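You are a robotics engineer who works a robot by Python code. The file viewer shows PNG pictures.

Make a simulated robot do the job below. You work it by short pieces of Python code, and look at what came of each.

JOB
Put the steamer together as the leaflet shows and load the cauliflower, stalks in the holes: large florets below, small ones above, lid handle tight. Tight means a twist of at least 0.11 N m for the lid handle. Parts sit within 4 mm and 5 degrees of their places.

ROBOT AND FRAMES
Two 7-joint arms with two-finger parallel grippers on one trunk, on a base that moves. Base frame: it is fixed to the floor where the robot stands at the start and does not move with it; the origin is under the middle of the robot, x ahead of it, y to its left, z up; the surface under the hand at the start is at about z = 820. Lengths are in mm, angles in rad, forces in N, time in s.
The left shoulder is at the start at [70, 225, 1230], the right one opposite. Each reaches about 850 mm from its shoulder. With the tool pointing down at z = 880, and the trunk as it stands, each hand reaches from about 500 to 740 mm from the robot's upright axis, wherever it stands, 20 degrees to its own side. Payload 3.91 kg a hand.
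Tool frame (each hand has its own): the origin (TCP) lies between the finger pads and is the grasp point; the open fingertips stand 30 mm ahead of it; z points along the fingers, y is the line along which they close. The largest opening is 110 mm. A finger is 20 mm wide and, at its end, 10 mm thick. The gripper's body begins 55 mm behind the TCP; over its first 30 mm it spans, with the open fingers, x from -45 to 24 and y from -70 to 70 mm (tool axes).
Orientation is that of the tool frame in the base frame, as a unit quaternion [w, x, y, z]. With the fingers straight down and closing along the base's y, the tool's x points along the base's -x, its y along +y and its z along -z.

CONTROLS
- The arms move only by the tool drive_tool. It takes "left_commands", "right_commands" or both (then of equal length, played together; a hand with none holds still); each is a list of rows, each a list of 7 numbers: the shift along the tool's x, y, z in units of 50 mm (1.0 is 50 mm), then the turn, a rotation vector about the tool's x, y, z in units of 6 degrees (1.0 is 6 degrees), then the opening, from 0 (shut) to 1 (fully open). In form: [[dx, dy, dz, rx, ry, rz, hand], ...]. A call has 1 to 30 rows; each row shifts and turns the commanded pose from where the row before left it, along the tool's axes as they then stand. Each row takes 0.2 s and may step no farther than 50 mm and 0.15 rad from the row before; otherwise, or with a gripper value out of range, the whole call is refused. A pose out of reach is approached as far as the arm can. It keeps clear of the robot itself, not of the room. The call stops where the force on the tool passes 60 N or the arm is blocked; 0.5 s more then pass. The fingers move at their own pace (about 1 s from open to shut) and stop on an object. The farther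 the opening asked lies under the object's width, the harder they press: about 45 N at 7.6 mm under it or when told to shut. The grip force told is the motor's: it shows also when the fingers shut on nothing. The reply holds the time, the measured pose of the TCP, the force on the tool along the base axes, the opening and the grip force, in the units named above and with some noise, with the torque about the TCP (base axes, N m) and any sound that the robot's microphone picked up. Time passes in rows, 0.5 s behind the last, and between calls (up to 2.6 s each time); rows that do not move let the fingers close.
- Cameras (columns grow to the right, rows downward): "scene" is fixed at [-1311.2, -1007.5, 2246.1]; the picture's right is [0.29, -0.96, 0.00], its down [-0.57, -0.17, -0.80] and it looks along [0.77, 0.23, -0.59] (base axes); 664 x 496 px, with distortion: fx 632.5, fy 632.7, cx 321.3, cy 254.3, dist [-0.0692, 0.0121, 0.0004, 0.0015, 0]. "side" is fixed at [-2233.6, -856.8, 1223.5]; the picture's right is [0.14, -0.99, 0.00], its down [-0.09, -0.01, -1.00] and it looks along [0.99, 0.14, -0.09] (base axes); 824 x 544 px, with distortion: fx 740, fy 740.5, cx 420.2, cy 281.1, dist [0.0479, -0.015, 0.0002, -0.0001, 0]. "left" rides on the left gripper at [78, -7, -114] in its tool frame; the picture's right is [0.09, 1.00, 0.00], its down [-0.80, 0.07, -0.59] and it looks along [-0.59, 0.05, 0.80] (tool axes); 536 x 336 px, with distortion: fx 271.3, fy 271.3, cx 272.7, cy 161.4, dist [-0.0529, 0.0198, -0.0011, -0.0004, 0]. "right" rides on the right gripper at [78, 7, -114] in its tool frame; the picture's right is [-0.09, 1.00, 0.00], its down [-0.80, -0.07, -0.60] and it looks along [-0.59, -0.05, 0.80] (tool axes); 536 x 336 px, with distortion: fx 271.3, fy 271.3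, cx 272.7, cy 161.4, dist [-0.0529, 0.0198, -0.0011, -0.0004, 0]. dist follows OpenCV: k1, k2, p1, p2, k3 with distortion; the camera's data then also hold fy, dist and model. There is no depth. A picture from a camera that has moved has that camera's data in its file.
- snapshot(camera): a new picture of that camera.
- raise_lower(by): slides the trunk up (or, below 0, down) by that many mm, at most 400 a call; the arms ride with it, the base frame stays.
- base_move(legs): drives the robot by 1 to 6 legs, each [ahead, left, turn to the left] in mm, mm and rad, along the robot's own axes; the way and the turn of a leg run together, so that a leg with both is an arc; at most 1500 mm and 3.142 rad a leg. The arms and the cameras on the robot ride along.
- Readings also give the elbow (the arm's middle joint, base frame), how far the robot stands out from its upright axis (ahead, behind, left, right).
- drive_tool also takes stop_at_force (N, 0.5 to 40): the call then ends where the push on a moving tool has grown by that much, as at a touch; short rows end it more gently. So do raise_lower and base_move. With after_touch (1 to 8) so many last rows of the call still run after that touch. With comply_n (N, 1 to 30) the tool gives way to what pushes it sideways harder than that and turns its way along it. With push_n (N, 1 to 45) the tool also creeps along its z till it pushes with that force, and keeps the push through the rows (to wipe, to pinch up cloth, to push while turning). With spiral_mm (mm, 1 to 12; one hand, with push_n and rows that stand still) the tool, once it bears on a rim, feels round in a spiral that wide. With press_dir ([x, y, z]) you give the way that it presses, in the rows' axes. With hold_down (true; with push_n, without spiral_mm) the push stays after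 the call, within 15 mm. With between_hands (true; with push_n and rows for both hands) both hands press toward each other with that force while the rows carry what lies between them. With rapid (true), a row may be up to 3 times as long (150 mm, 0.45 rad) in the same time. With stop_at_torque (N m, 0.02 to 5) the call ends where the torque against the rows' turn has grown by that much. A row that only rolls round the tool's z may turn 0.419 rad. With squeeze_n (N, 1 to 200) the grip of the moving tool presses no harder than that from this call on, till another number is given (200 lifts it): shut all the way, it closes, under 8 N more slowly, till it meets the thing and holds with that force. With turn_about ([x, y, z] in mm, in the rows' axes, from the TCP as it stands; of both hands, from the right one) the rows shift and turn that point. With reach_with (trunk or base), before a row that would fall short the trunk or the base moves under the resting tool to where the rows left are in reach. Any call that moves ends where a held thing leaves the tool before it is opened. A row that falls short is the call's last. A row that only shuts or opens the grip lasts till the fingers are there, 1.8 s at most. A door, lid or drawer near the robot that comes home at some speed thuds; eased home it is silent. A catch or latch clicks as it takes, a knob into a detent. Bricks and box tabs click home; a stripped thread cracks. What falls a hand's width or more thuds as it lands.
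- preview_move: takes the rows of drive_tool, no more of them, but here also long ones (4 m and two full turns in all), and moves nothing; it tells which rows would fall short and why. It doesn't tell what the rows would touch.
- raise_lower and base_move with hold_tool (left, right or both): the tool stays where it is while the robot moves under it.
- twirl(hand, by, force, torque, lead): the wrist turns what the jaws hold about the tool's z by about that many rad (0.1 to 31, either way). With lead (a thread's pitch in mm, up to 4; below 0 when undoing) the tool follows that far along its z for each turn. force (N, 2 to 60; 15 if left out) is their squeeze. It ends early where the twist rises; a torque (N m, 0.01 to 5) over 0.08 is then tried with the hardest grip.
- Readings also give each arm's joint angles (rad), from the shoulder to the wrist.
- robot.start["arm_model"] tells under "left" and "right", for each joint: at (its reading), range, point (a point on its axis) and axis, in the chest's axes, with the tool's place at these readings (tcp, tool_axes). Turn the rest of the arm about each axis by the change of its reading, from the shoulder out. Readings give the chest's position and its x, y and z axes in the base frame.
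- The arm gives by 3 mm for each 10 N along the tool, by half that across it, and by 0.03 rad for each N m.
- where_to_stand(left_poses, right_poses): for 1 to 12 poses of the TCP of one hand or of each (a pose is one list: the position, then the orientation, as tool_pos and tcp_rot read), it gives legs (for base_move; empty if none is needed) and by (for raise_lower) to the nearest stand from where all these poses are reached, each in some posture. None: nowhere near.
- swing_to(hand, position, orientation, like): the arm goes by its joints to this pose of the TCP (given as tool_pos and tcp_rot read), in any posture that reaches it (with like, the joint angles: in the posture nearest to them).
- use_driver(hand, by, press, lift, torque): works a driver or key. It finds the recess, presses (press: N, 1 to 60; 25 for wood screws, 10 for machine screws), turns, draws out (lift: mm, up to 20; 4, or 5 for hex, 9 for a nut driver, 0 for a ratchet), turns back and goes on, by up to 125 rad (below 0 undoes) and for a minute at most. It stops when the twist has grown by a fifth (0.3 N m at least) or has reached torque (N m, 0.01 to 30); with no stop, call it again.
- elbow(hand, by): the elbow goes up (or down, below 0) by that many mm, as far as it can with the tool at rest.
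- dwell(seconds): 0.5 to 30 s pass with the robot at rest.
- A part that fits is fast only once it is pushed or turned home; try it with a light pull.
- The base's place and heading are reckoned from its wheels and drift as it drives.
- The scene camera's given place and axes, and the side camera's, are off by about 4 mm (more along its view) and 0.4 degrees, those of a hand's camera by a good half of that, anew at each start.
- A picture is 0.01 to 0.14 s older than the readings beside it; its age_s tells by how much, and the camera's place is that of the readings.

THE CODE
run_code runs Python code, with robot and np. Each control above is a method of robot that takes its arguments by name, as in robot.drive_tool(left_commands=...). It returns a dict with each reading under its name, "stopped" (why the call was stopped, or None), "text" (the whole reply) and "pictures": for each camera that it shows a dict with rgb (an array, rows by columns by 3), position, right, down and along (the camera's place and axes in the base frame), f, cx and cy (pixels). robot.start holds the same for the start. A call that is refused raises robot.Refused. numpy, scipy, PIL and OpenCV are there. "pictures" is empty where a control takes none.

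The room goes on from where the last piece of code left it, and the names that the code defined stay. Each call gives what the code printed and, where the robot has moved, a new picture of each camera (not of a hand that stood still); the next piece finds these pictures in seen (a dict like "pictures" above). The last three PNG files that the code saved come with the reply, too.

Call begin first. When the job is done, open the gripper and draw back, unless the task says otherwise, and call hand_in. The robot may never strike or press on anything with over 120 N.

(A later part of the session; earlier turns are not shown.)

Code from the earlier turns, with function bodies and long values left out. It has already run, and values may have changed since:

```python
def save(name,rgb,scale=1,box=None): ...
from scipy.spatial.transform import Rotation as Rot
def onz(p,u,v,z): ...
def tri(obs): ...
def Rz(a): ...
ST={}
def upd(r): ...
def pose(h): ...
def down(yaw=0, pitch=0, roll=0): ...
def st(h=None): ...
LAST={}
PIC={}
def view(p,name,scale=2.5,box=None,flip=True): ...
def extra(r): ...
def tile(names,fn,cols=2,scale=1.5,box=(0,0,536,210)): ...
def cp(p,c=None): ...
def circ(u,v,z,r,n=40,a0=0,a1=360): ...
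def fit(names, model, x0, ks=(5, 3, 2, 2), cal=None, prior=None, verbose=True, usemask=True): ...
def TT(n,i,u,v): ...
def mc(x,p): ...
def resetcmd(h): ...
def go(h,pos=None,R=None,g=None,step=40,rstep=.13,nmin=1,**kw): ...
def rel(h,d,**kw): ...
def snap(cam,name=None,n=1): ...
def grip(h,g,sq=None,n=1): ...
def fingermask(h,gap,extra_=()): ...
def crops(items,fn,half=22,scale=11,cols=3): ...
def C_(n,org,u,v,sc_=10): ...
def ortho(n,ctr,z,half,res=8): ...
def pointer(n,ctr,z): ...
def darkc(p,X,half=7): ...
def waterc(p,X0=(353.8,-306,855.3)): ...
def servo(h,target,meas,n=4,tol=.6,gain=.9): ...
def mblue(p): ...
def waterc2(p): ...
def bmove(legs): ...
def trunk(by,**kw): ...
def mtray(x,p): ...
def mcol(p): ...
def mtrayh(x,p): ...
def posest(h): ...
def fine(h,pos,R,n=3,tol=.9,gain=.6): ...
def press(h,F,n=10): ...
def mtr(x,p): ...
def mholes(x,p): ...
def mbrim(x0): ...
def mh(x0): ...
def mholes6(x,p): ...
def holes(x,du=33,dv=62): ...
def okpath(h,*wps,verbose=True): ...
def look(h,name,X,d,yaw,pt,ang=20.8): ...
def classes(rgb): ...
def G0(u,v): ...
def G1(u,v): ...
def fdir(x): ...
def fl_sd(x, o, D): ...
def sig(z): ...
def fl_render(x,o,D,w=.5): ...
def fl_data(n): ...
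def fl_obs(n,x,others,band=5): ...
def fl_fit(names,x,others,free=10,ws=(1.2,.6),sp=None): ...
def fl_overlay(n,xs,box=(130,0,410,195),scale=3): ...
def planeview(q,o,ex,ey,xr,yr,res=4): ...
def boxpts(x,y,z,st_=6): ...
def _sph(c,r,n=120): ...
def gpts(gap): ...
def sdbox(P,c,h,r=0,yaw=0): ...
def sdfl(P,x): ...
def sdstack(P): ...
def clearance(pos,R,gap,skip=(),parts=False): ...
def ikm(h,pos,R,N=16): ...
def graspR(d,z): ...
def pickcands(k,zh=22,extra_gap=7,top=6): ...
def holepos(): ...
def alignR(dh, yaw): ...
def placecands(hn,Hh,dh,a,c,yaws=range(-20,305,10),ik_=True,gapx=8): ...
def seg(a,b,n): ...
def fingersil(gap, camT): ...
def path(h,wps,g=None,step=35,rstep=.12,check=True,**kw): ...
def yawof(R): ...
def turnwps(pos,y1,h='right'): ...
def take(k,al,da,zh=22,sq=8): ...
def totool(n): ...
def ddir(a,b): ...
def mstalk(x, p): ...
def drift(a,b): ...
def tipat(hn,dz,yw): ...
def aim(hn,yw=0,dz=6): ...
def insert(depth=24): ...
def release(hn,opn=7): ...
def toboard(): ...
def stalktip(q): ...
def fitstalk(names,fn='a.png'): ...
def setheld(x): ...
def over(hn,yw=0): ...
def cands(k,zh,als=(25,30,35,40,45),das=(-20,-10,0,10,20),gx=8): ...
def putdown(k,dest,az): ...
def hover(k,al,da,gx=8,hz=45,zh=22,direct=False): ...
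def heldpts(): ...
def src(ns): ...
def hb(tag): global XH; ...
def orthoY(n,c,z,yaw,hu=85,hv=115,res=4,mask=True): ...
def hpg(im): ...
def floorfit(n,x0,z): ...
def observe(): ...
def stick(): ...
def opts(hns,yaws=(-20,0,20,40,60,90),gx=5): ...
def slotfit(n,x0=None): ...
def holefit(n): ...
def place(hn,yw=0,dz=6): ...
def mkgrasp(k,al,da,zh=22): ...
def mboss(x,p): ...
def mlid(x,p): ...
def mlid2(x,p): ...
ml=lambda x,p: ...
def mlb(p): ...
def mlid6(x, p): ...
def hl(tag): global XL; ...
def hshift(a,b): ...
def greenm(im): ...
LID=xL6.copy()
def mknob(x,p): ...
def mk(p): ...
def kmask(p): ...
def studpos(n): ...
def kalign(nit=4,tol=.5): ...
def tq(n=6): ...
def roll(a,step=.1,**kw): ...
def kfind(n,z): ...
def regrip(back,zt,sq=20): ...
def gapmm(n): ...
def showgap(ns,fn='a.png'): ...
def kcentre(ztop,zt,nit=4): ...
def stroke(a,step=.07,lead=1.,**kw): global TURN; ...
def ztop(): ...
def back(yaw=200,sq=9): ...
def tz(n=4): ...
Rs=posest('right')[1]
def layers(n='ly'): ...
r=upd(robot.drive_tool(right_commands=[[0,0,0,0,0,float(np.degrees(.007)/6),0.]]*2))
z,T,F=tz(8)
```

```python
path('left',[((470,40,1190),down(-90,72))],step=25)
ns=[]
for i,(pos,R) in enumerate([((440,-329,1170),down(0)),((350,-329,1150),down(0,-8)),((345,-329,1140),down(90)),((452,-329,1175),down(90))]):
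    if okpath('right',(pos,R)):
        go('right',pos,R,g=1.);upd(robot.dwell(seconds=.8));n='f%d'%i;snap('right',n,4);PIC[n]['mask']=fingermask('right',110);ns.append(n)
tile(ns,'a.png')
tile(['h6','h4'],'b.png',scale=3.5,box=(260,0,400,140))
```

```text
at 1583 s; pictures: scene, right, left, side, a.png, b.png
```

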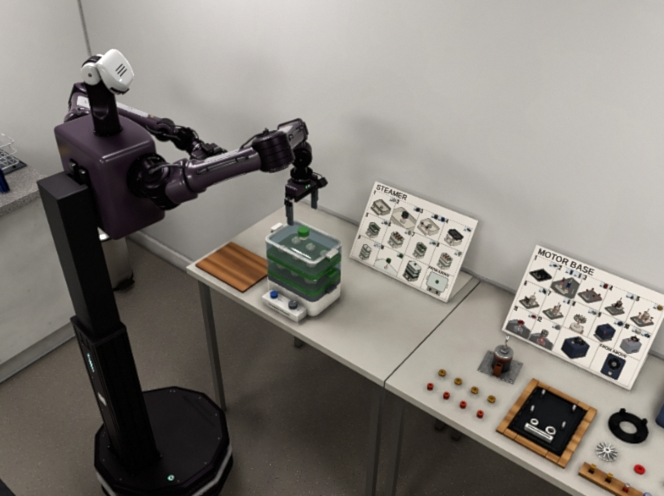

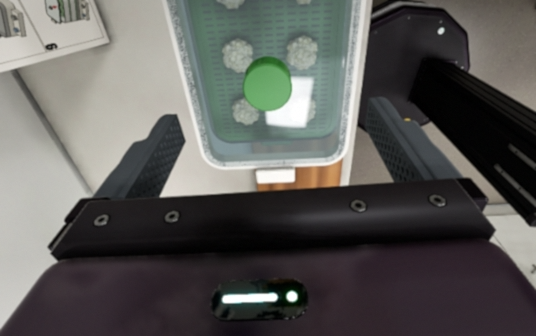

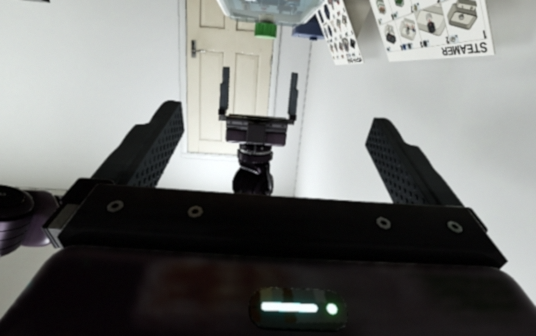

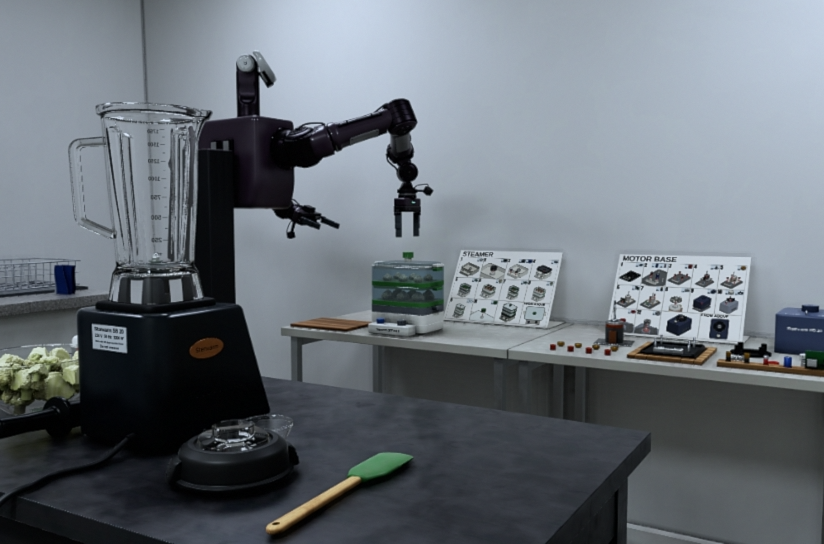

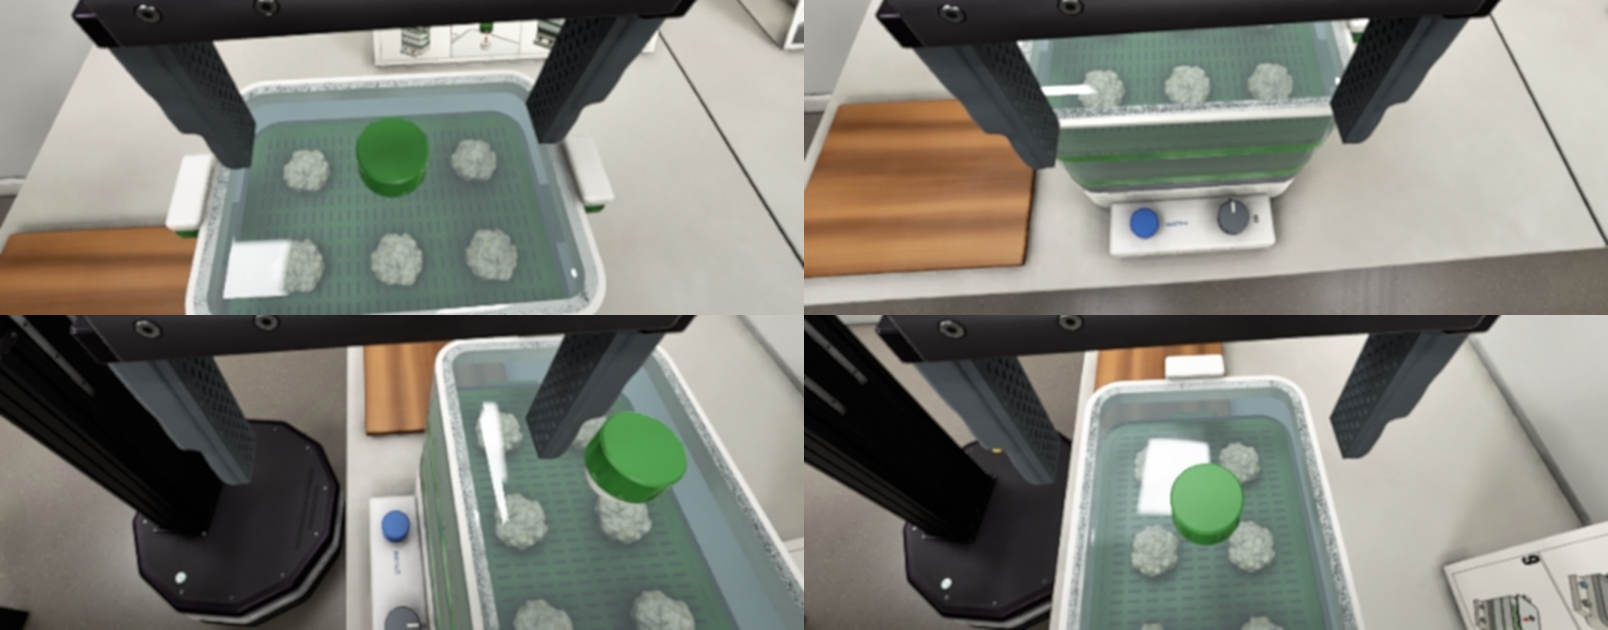

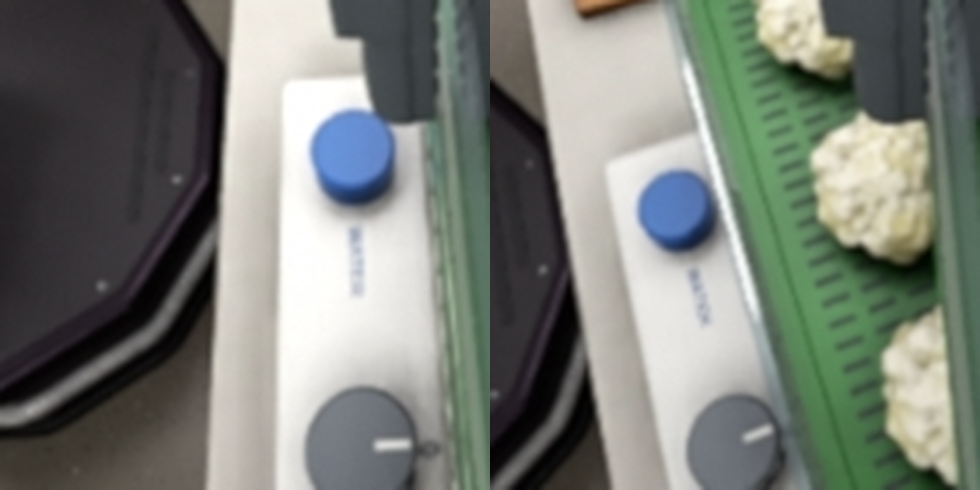

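```python
def mtop(r):
    def f(x,p):
        d=p['position'][:2]-x[:2];a=np.degrees(np.arctan2(d[1],d[0]))
        return [(*circ(x[0],x[1],x[2],r,30,a+70,a+290),{'pol':-1})]
    return f
for n in('h6','h4'):
    m=fingermask('right',4);m[:,:281]=0;PIC[n]['mask']=m
def T_(n,i,u,v): return TT(n,i,u,v)
c0,e=tri([(cp(PIC['f1']),536-(1144-804)/1.5-.5,210-223/1.5-.5),(cp(PIC['f2']),536-395/1.5-.5,210-(524-315)/1.5-.5)]);print('cap now',c0.round(1),e)
k0=onz(cp(PIC['f1']),536-(1233-804)/1.5-.5,210-216/1.5-.5,c0[2]+2);print(k0.round(1))
zc=fit(['f1','f2'],mtop(13.4),c0,ks=(3,2,1.5));print('cap fit',zc.round(2));zc=zc[2]
def marks(n,c_,k_):
    a=fit([n],lambda x,p:mtop(13.4)([*x,zc],p),c_,ks=(4,2,1.5),verbose=False);b=fit([n],lambda x,p:mtop(14.9)([*x,zc+1.8],p),k_,ks=(4,2,1.5),verbose=False)
    return a,b
c1=onz(cp(PIC['h6']),400-353/3.5-.5,140-152/3.5-.5,zc)[:2];k1=onz(cp(PIC['h6']),400-360/3.5-.5,140-445/3.5-.5,zc+1.8)[:2]
for n,c_,k_ in(('h6',c1,k1),('h4',c1,k1),('f1',c0[:2],k0[:2]),('f2',c0[:2],k0[:2])):
    a,b=marks(n,c_,k_);d=a-b;print(n,'cap',a.round(1),'knob',b.round(1),'mid',((a+b)/2).round(1),'yaw',round(np.degrees(np.arctan2(-d[0],d[1])),2))
for n in('f0','f3','f1','f2'):
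    xb_,s_=floorfit(n,[456.2,-328.3,-1.7],995.6)
    xl_=fit([n],lambda x,p:mlid2([x[0],x[1],LID[2]-23.5,x[2]],p),[457,-327,-1.4],ks=(5,3,1.5),prior=[5,5,5],verbose=False)
    print(n,'upper basket',xb_.round(2),round(s_,2),'lid',xl_.round(2))
xh_=fit(['f0','f2','f3'],lambda x,p:mknob([x[0],x[1],x[2],x[2]-18.4,19],p),[457,-328,1094.5],ks=(5,3,1.5));print('handle',xh_.round(1))
print('h4 lower floor',floorfit('h4',[456.5,-325.3,-.4],930.5))
```

```text
cap now [ 350.8 -281.9  876.8] [0.3, 0.3]
[ 349.5 -364.9  878.8]
rms [(30, 0.29), (30, 0.17)]
cap fit [ 351.8  -282.02  875.78]
h6 cap [ 354.9 -280. ] knob [ 353.9 -363.4] mid [ 354.4 -321.7] yaw -0.69
h4 cap [ 355.4 -279. ] knob [ 354.2 -362.4] mid [ 354.8 -320.7] yaw -0.87
f1 cap [ 351.4 -282.2] knob [ 349.9 -365.8] mid [ 350.7 -324. ] yaw -1.03
f2 cap [ 352.  -281.8] knob [ 350.1 -365.5] mid [ 351.1 -323.7] yaw -1.31
f0 upper basket [ 455.65 -329.75   -1.44] 0.48 lid [ 456.27 -329.37   -1.3 ]
f3 upper basket [ 456.26 -329.45   -1.64] 0.51 lid [ 457.06 -329.84   -1.8 ]
f1 upper basket [ 456.85 -329.32   -1.59] 0.78 lid [ 456.13 -329.19   -1.83]
f2 upper basket [ 456.01 -327.81   -1.35] 0.5 lid [ 456.59 -328.03   -1.9 ]
rms [(54, 0.56), (40, 0.94), (52, 0.35)]
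handle [ 457.2 -329.3 1093.6]
h4 lower floor (array([ 456.63 , -324.034,   -0.794]), np.float64(0.7182711362838745))
at 1583 s; pictures: none, as the robot has not moved
```

```python
AX=np.array([452.8,-328.0])
grip('right',52/110,200)
path('right',[((456.7,-329.2,1140),down(60)),((456.7,-329.2,1109.5),down(60))],step=12)
ZT=1093.2
s_=kcentre(ZT,1108.5)
grip('right',0,25);upd(robot.dwell(seconds=1.));st('right');snap('right','tg0',3)
z,T,F=tz(4);print('start',T.round(3),F.round(1));Rs=posest('right')[1];log=[]
for i in range(14):
    r=upd(robot.drive_tool(right_commands=[[0,0,0,0,0,float(np.degrees(.0075)/6),0.]]*2))
    z,T,F=tz(5);a=Rot.from_matrix(Rs.T@pose('right')[1]).as_rotvec()[2];log.append(z)
    print(i,round(a,3),'Tz',round(z,3),T[:2].round(2),F.round(1),extra(r))
    if z>.2 or (len(log)>2 and min(log[-3:])>.15) or r['stopped']: break
resetcmd('right');snap('right','tg1',3);print(layers());tile(['tg0','tg1'],'a.png',scale=7,box=(220,75,325,175))
```

```text
handle [ 456.9 -328.5] tool [ 457.1 -328.3 1106.6] err [-0.16 -0.17]
  handle [ 457.4 -328.5] tool [ 456.8 -328.5 1108.4] err [ 0.66 -0.01]
  handle [ 457.9 -329. ] tool [ 458.6 -329.  1108.3] err [-0.76  0.  ]
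  handle [ 457.2 -328.4] tool [ 456.6 -329.1 1109.9] err [0.61 0.66]
right pos [ 456.4 -327.7 1110.7] yaw/pitch/roll [59.9  0.1 -0.1] F [-0.  -0.8 -0.2] T [-0.02 -0.03  0.01] gap 37.4 gf 26.5 q [ 1.87  0.74 -2.16  1.58 -1.18  0.21  1.21]
start [-0.008 -0.02  -0.008] [-0.4 -0.2 -0.6]
0 0.008 Tz 0.098 [ 0.   -0.02] [-0.3 -0.6 -0.2] 
1 0.024 Tz 0.142 [-0.01 -0.02] [ 0.3 -0.6  2. ] 
2 0.034 Tz 0.168 [-0.02 -0.01] [-0.1 -1.3  2.1] 
3 0.051 Tz 0.164 [ 0.01 -0.02] [ 0.  -0.8  1.9] 
4 0.065 Tz 0.162 [-0.01 -0.02] [ 0.5 -1.2  2.3] 
(array([ 456.35, -327.38,   -2.07]), array([ 455.97, -328.55,   -1.41]), np.float64(0.73))
at 1608 s; pictures: scene, right, side, a.png
```

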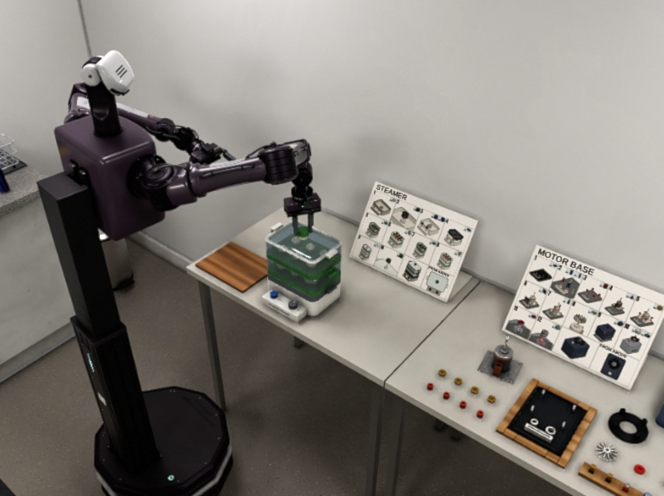

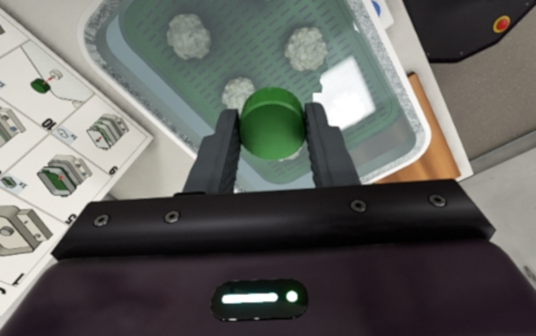

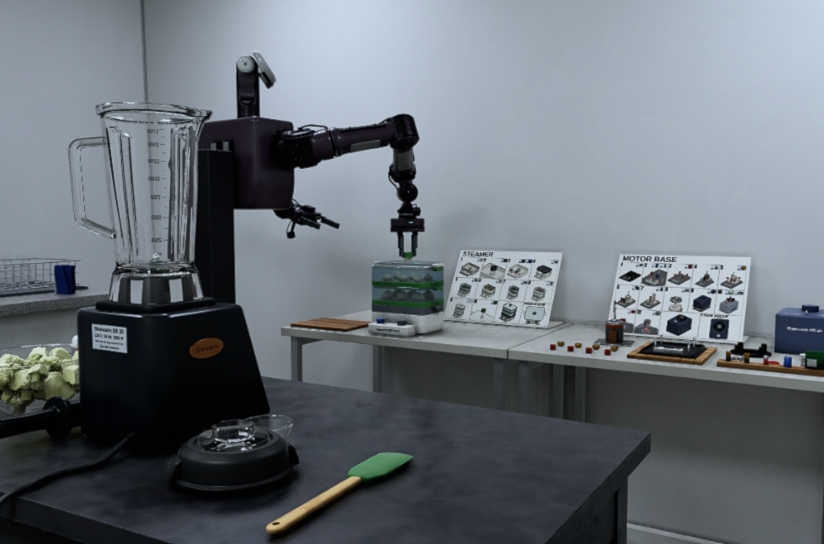

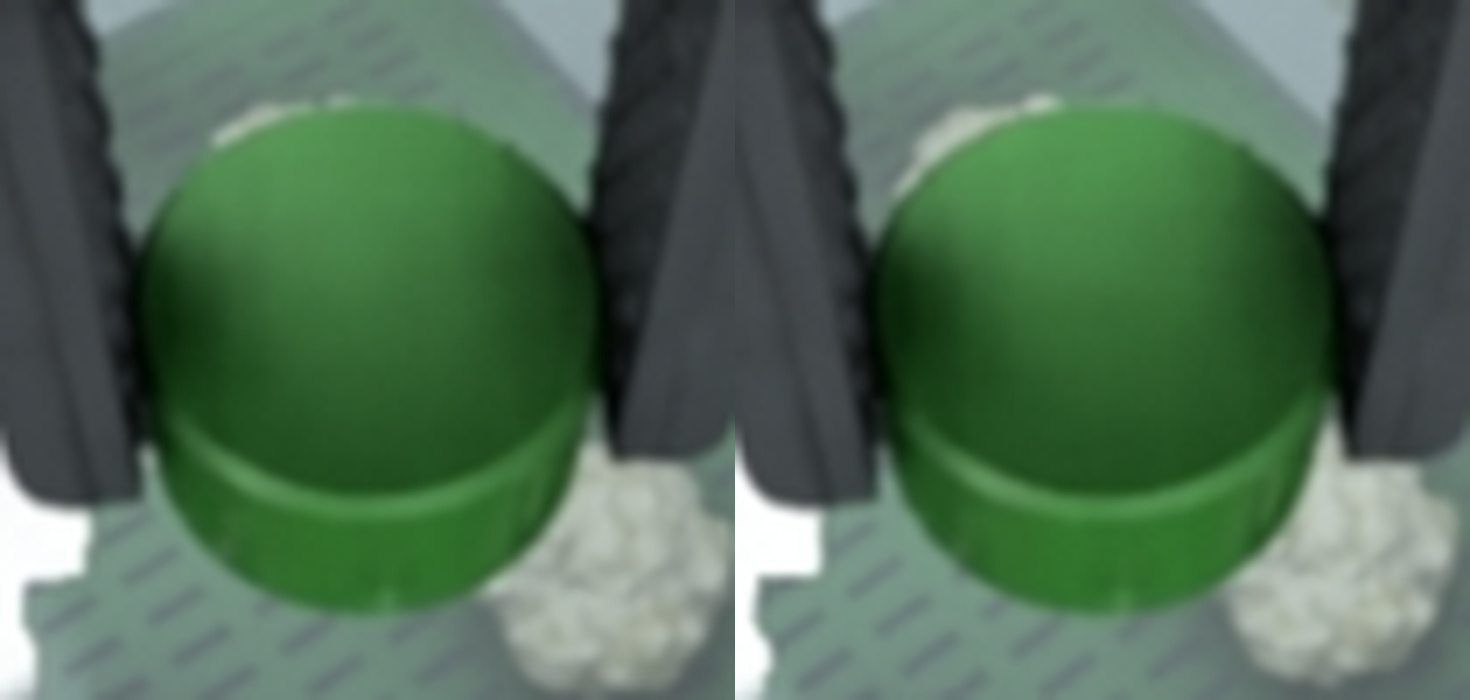

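```python
print([l for l in LAST['r']['text'].split('\n') if 'sound' in l.lower() or 'heard' in l.lower()], [k for k in ST if 'sound' in k or 'heard' in k or 'micro' in k])
grip('right',48/110);upd(robot.dwell(seconds=.5));resetcmd('right');grip('right',0,15);upd(robot.dwell(seconds=1.))
def tavg(n=4):
    v=[]
    for i in range(n): upd(robot.dwell(seconds=.5));v.append(pose('right')[0])
    return np.mean(v,0)
for du in(-3.2,2.1,-1.1,0):
    t=tavg();d=AX+[du,0]-t[:2];assert np.linalg.norm(d)<9
    R=pose('right')[1];dl=R.T@[*d,0];n=max(2,int(np.ceil(np.linalg.norm(d)/.6)))
    r=upd(robot.drive_tool(right_commands=[[*map(float,dl/n/50),0,0,0,0.]]*n,stop_at_force=7))
    z,T,F=tz(2);print(du,'from',t.round(1),'to',tavg(2).round(1),'F',F.round(1),'T',T.round(2),extra(r),layers())
resetcmd('right')
```

```text
[] ['heard']
-3.2 from [ 456.3 -327.9 1109.2] to [ 451.  -327.7 1109.6] F [ 4.6 -0.9  1.3] T [-0.02 -0.09  0.15]  (array([ 452.  , -327.13,   -1.49]), array([ 452.76, -327.42,   -1.32]), np.float64(0.72))
2.1 from [ 451.  -327.7 1109.6] to [ 454.  -327.9 1110. ] F [-0.9 -1.   0.2] T [-0.01 -0.01  0.02]  (array([ 454.01, -327.1 ,   -1.78]), array([ 453.3 , -327.32,   -1.49]), np.float64(0.74))
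-1.1 from [ 454.  -327.8 1110. ] to [ 452.  -327.9 1110.1] F [ 0.7  0.5 -0. ] T [-0.03 -0.02  0.01]  (array([ 451.96, -327.47,   -1.73]), array([ 452.63, -327.62,   -1.6 ]), np.float64(0.72))
0 from [ 452.  -327.9 1110.1] to [ 452.  -327.9 1110.1] F [-0.   0.2 -0.4] T [-0.   -0.03  0.02]  (array([ 451.93, -327.46,   -1.72]), array([ 452.41, -327.7 ,   -1.41]), np.float64(0.74))
at 1635 s; pictures: scene, right, side
```

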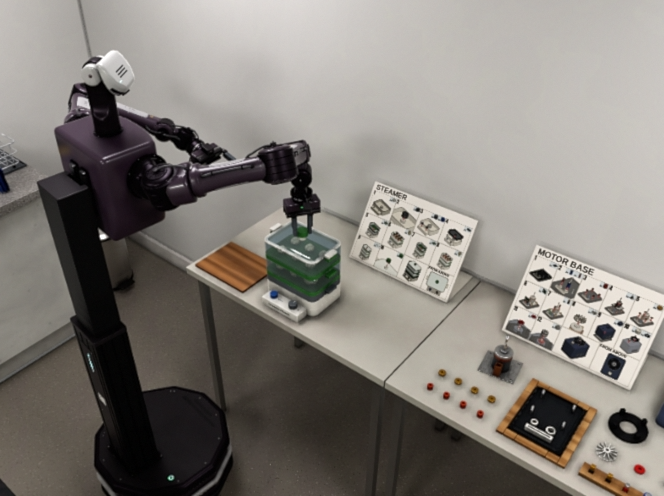

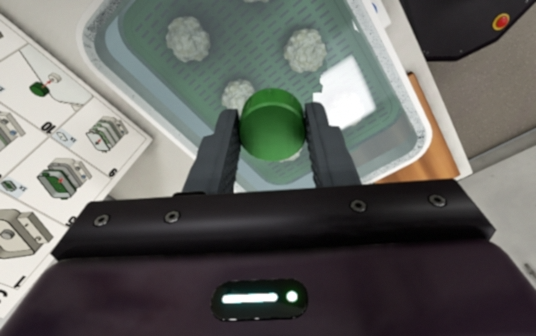

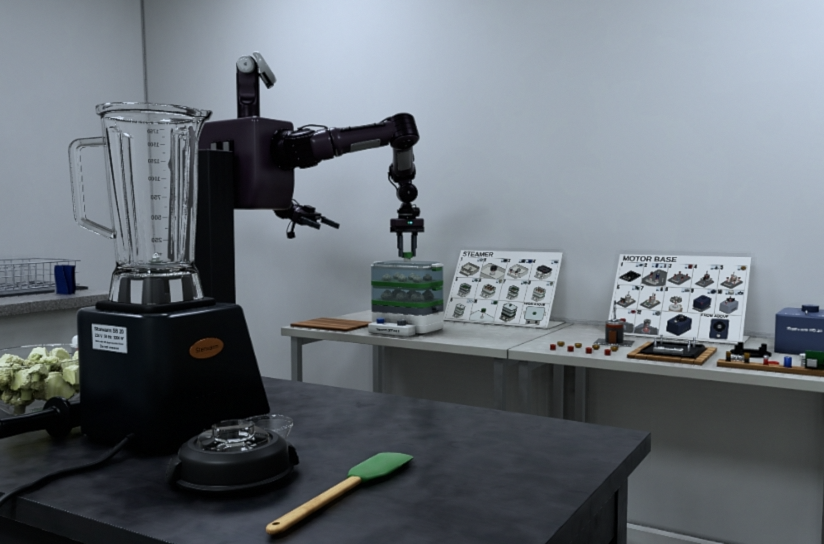

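```python
print('heard:',ST['heard'])
grip('right',0,25);Rs=posest('right')[1];l0=layers();log=[]
for i in range(8):
    r=upd(robot.drive_tool(right_commands=[[0,0,0,0,0,float(np.degrees(.005)/6),0.]]*2))
    z,T,F=tz(5);a=Rot.from_matrix(Rs.T@pose('right')[1]).as_rotvec()[2];log.append(z)
    print(i,round(a,3),'Tz',round(z,3),F.round(1),extra(r),r.get('heard'))
    if z>.15: break
print(l0,layers());resetcmd('right')
grip('right',56/110);upd(robot.dwell(seconds=.6));print('zero',tz(4)[1].round(3));resetcmd('right')
rel('right',(0,0,40),step=8);st('right')
```

```text
heard: snap
0 0.003 Tz 0.14 [1.5 1.1 0.1]  None
1 0.013 Tz 0.124 [ 1.3 -0.5 -0.1]  None
2 0.027 Tz 0.186 [2.7 0.  0. ]  None
(array([ 451.94, -327.49,   -1.76]), array([ 452.28, -327.64,   -1.43]), np.float64(0.74)) (array([ 452.72, -328.27,   -1.46]), array([ 452.98, -328.37,   -1.54]), np.float64(0.74))
zero [ 0.006 -0.    -0.005]
right pos [ 450.8 -327.3 1151.6] yaw/pitch/roll [54.1 -0.1 -0.3] F [-0.4 -0.4 -0.9] T [-0.02 -0.04 -0.03] gap 56.2 gf 0.2 q [ 1.95  0.78 -2.13  1.64 -1.26  0.24  1.31]
at 1650 s; pictures: scene, right, side
```

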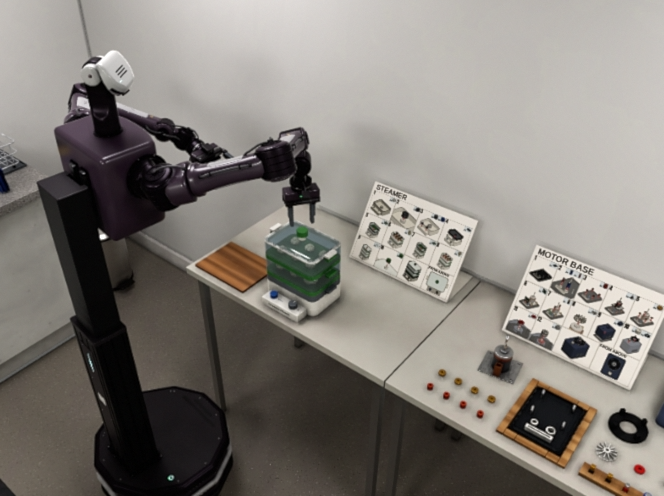

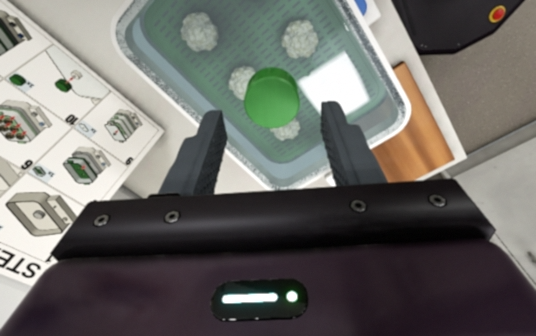

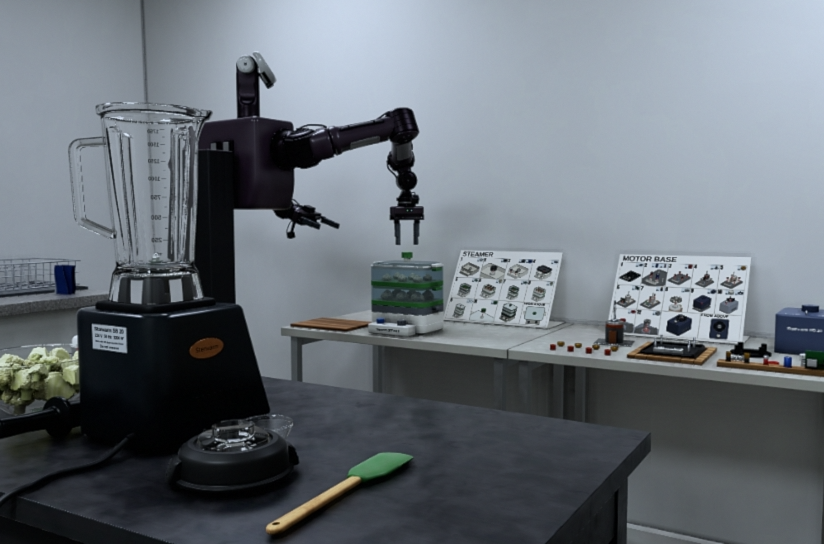

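```python
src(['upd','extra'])
ns=[]
for i,(pos,R) in enumerate([((445,-329,1175),down(0)),((350,-329,1160),down(0,-8))]):
    path('right',[(pos,R)],g=1.);upd(robot.dwell(seconds=.8));n='g%d'%i;snap('right',n,4);PIC[n]['mask']=fingermask('right',110);ns.append(n)
a,b=marks('g1',c0[:2],k0[:2]);d=a-b;yw=np.degrees(np.arctan2(-d[0],d[1]));ax=(a+b)/2+Rz(np.radians(yw))[:2,:2]@[102,-2];print('base axis',ax.round(1),round(yw,2))
for n in ns:
    xb_,s_=floorfit(n,[452.8,-328.2,-1.5],995.6)
    xl_=fit([n],lambda x,p:mlid2([x[0],x[1],LID[2]-23.5,x[2]],p),[452.8,-328,-1.4],ks=(5,3,1.5),prior=[5,5,5],verbose=False)
    print(n,'upper basket',xb_.round(2),round(s_,2),'lid',xl_.round(2))
print('lid 6dof',fit(ns,lambda x,p:mlid6(x,p)[:1],[452.8,-328,1074.9,-1.4,0,0],ks=(3,2,1.5)).round(2))
tile(ns,'a.png',cols=1,scale=2.6)
# side view with the left camera, lower down
tl=((470,-30,1040),down(-90,68))
if okpath('left',((470,20,1100),down(-90,70)),tl):
    path('left',[((470,20,1100),down(-90,70)),tl],step=25);snap('left','gl',5);view(PIC['gl'],'b.png',5,box=(150,0,400,190))
snap('side','sd3',6);save('c.png',PIC['sd3']['rgb'],8,box=(355,240,460,345))
```

```text
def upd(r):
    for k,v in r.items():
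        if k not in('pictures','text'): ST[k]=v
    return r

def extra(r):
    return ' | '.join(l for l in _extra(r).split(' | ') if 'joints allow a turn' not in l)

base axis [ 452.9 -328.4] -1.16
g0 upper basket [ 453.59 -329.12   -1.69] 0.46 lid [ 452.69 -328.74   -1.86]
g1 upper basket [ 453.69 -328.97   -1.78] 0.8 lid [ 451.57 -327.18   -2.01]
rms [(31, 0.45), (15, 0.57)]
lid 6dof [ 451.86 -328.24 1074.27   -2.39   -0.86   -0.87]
at 1658 s; pictures: scene, right, left, side, a.png, b.png, c.png
```

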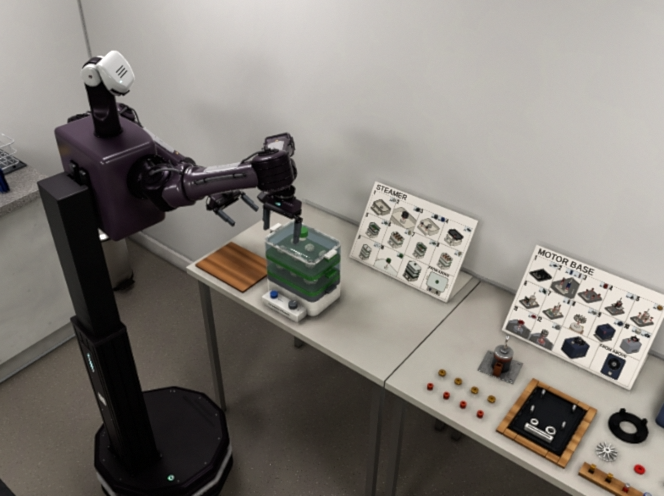

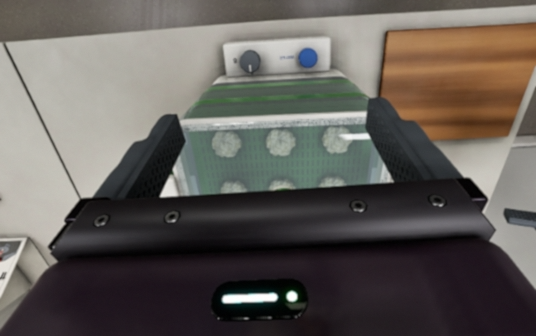

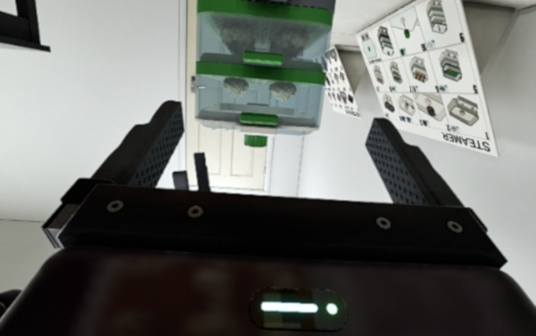

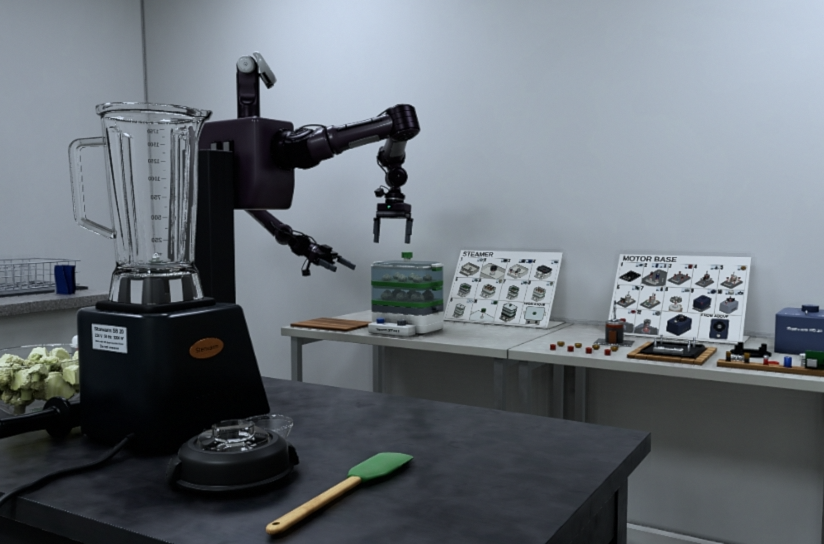

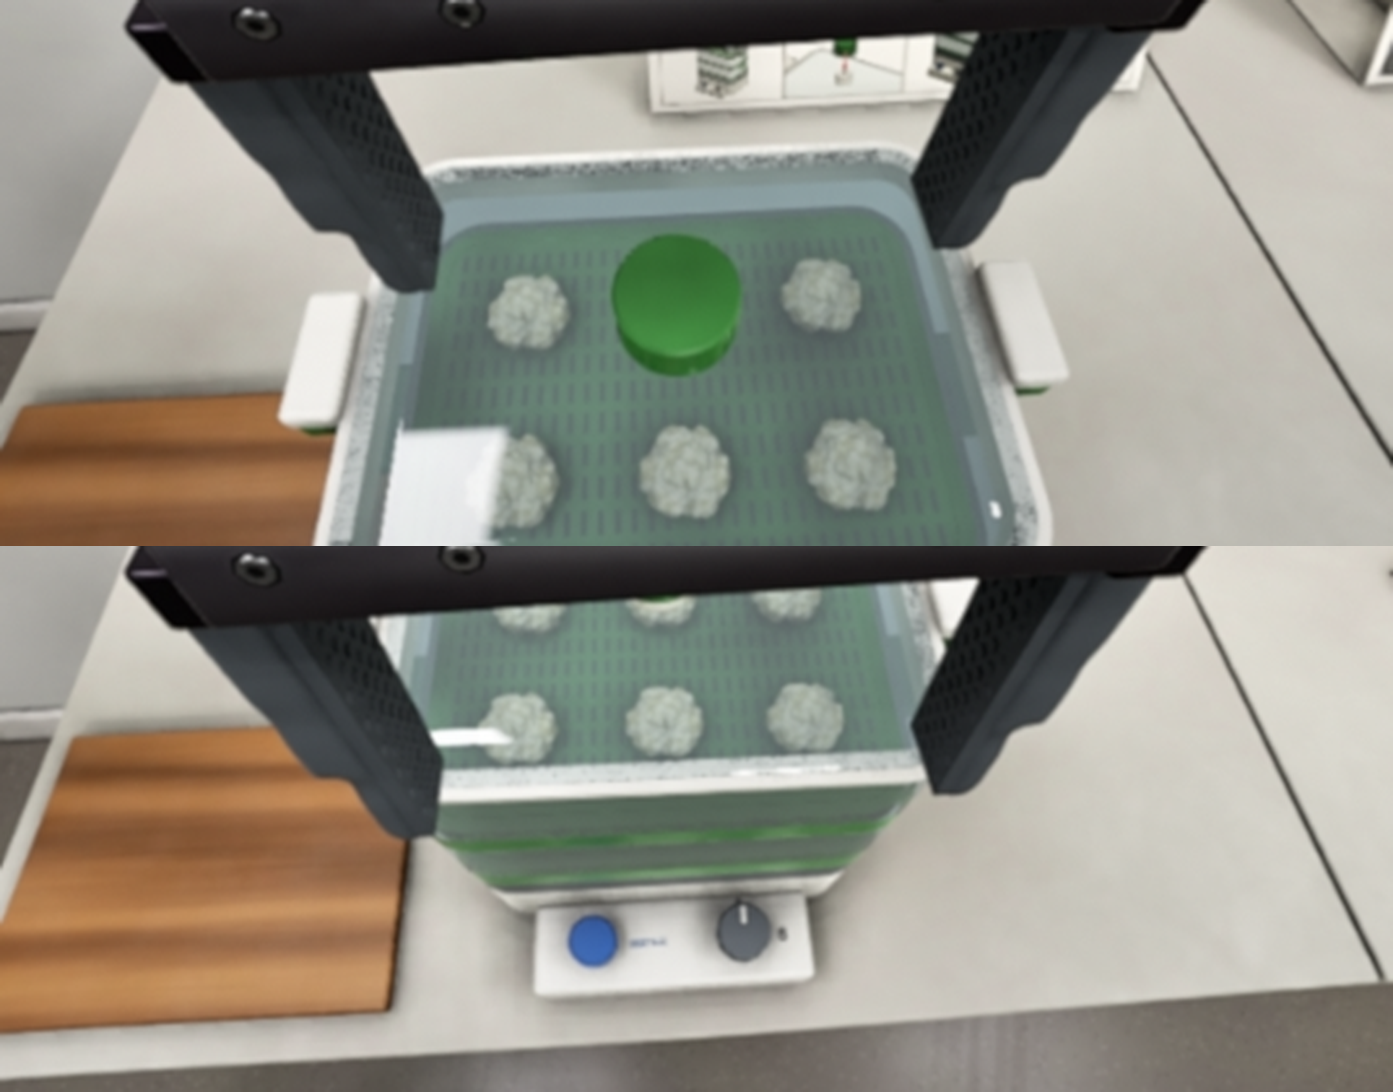

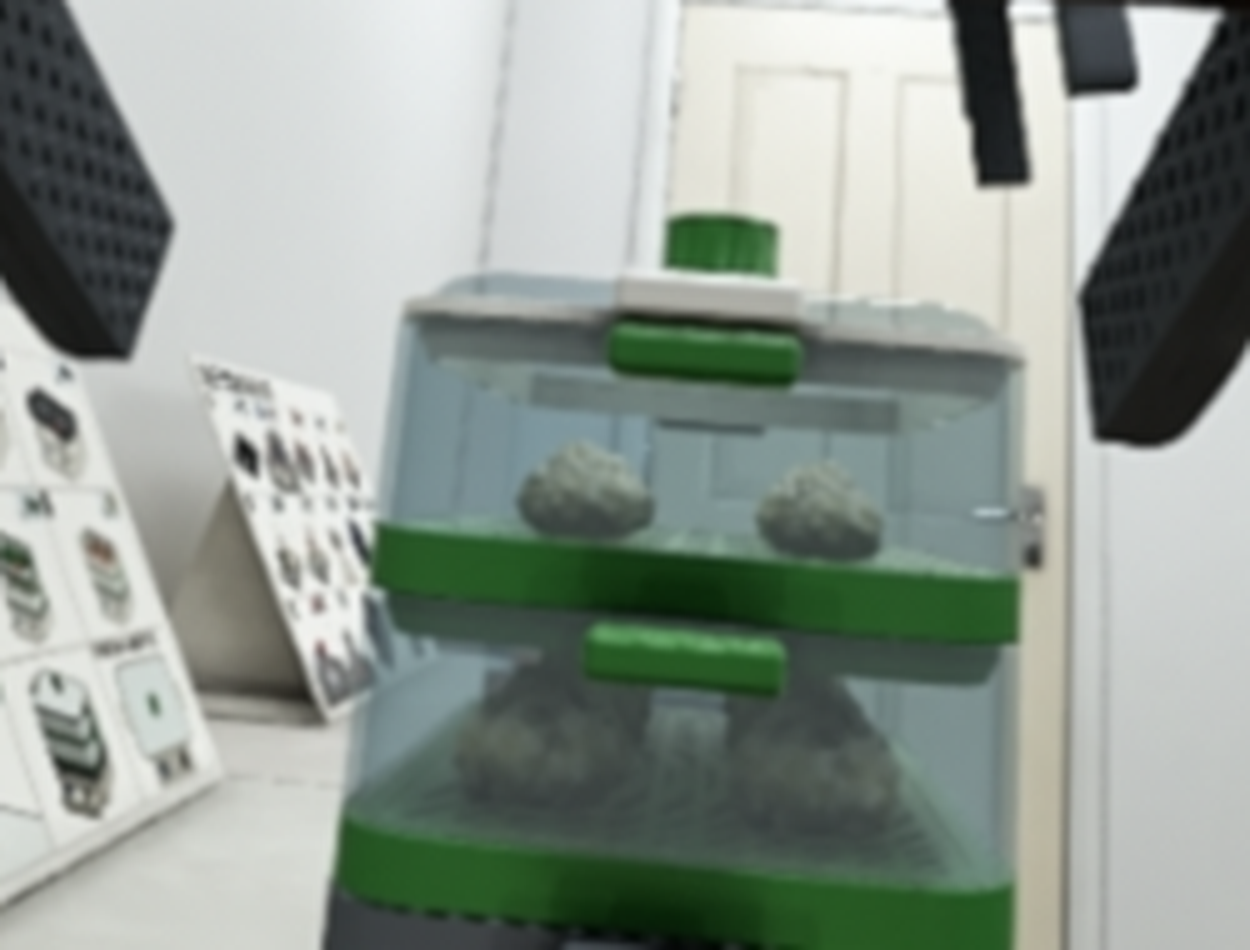

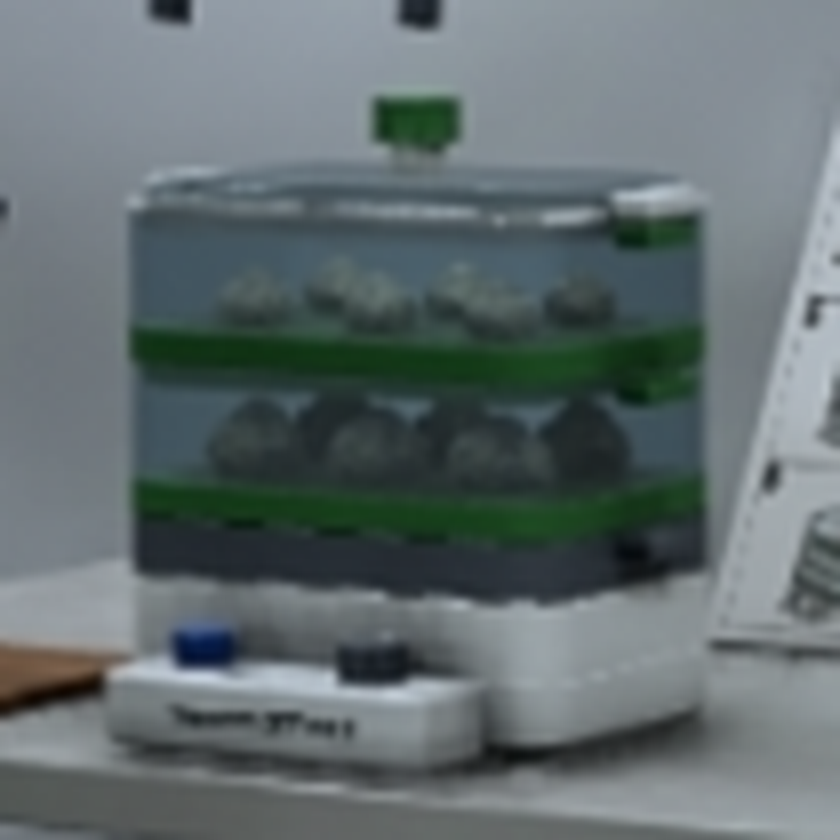

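```python
path('left',[((470,60,1150),down(-90,72)),((490,120,1250),down(-92,78))],step=30,g=1.)
path('right',[((400,-300,1240),down(10))],step=30,g=1.)
bmove([[-200,0,0]]);st()
snap('scene','end',4);save('a.png',PIC['end']['rgb'],4,box=(180,170,520,400));print(ST['heard'])
```

```text
[-222.6   36.6 1422.8] [-196.8, 119.3, -0.545]
left pos [ 289.8  144.8 1249.3] yaw/pitch/roll [-92.8  77.9   0.6] F [ 0.5 -0.9  0.3] T [0.   0.02 0.03] gap 110.0 gf 0.1 q [ 1.65  1.31 -2.    1.79 -0.09  0.94  1.16]
right pos [ 194.4 -272.1 1241.7] yaw/pitch/roll [ 9.1 -0.1  0.5] F [-0.1 -0.7 -0.4] T [-0.   -0.02 -0.02] gap 109.9 gf 0.1 q [ 2.27  0.82 -2.2   1.9  -1.34  0.4   2.24]
snap
at 1664 s; pictures: scene, right, left, side, a.png
```

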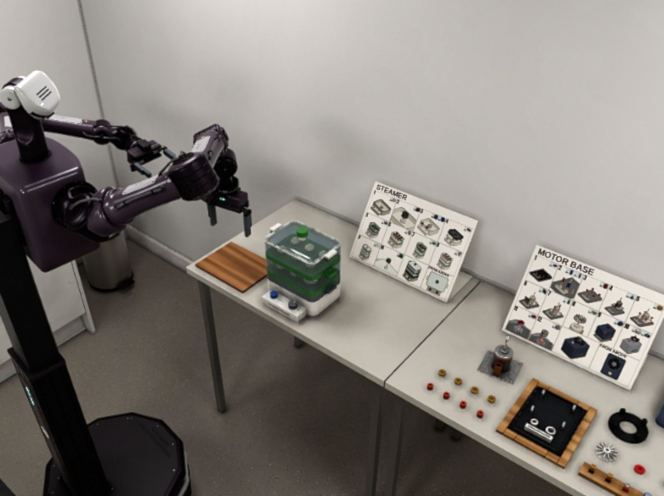

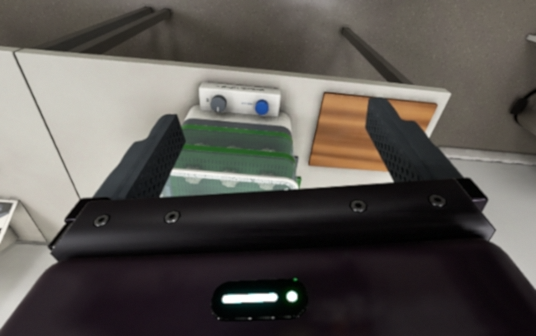

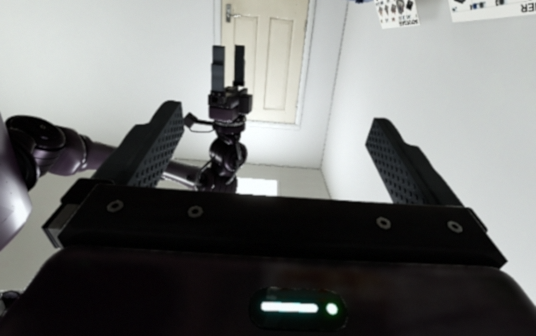

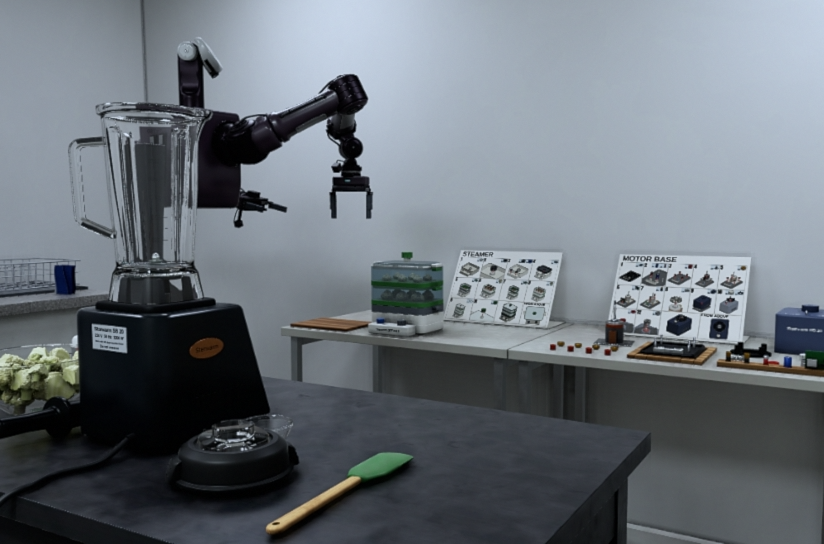

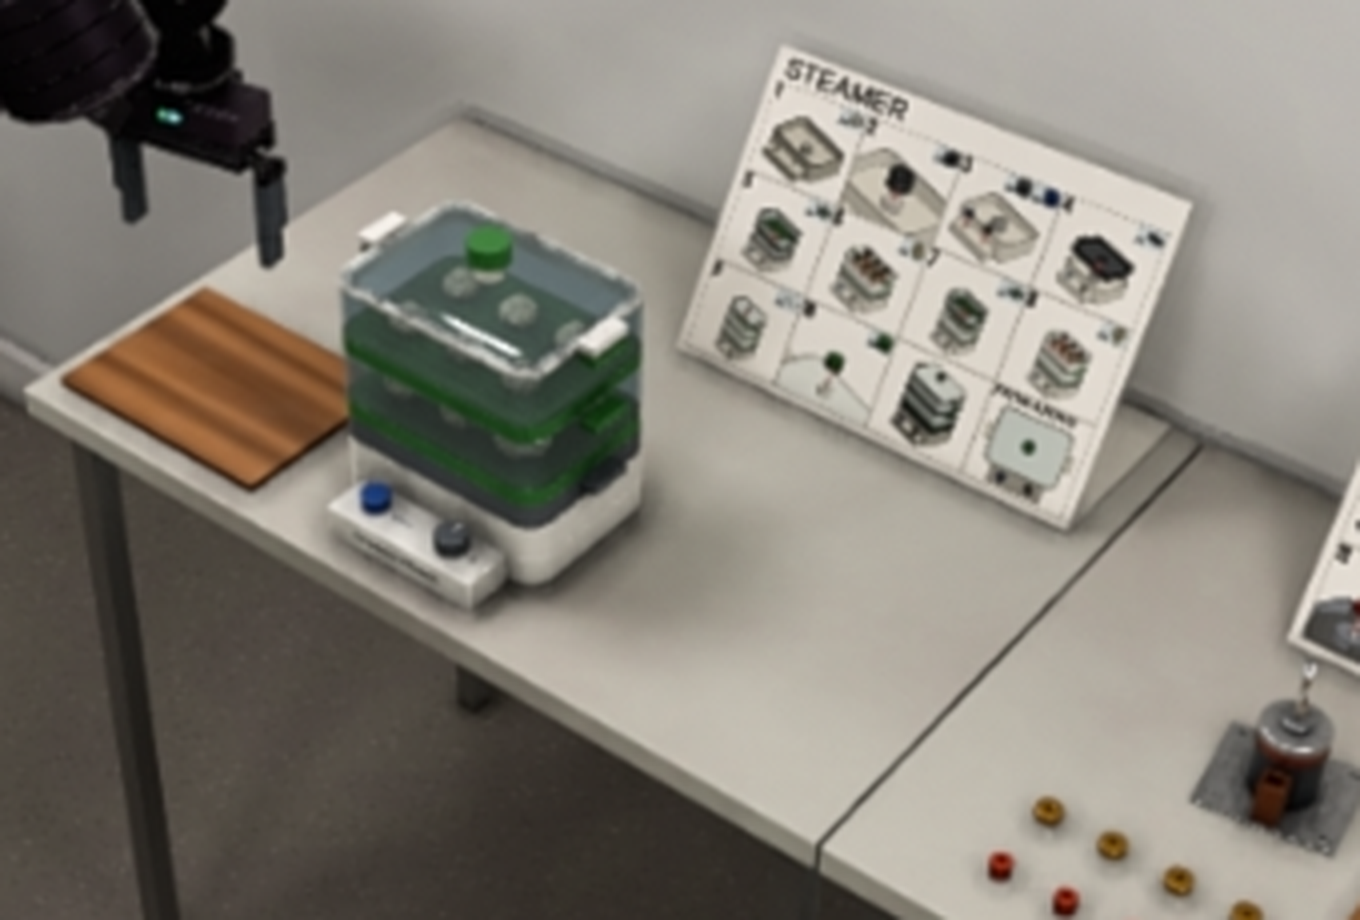

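Request:
hand_in()

```text
Handed in.
```

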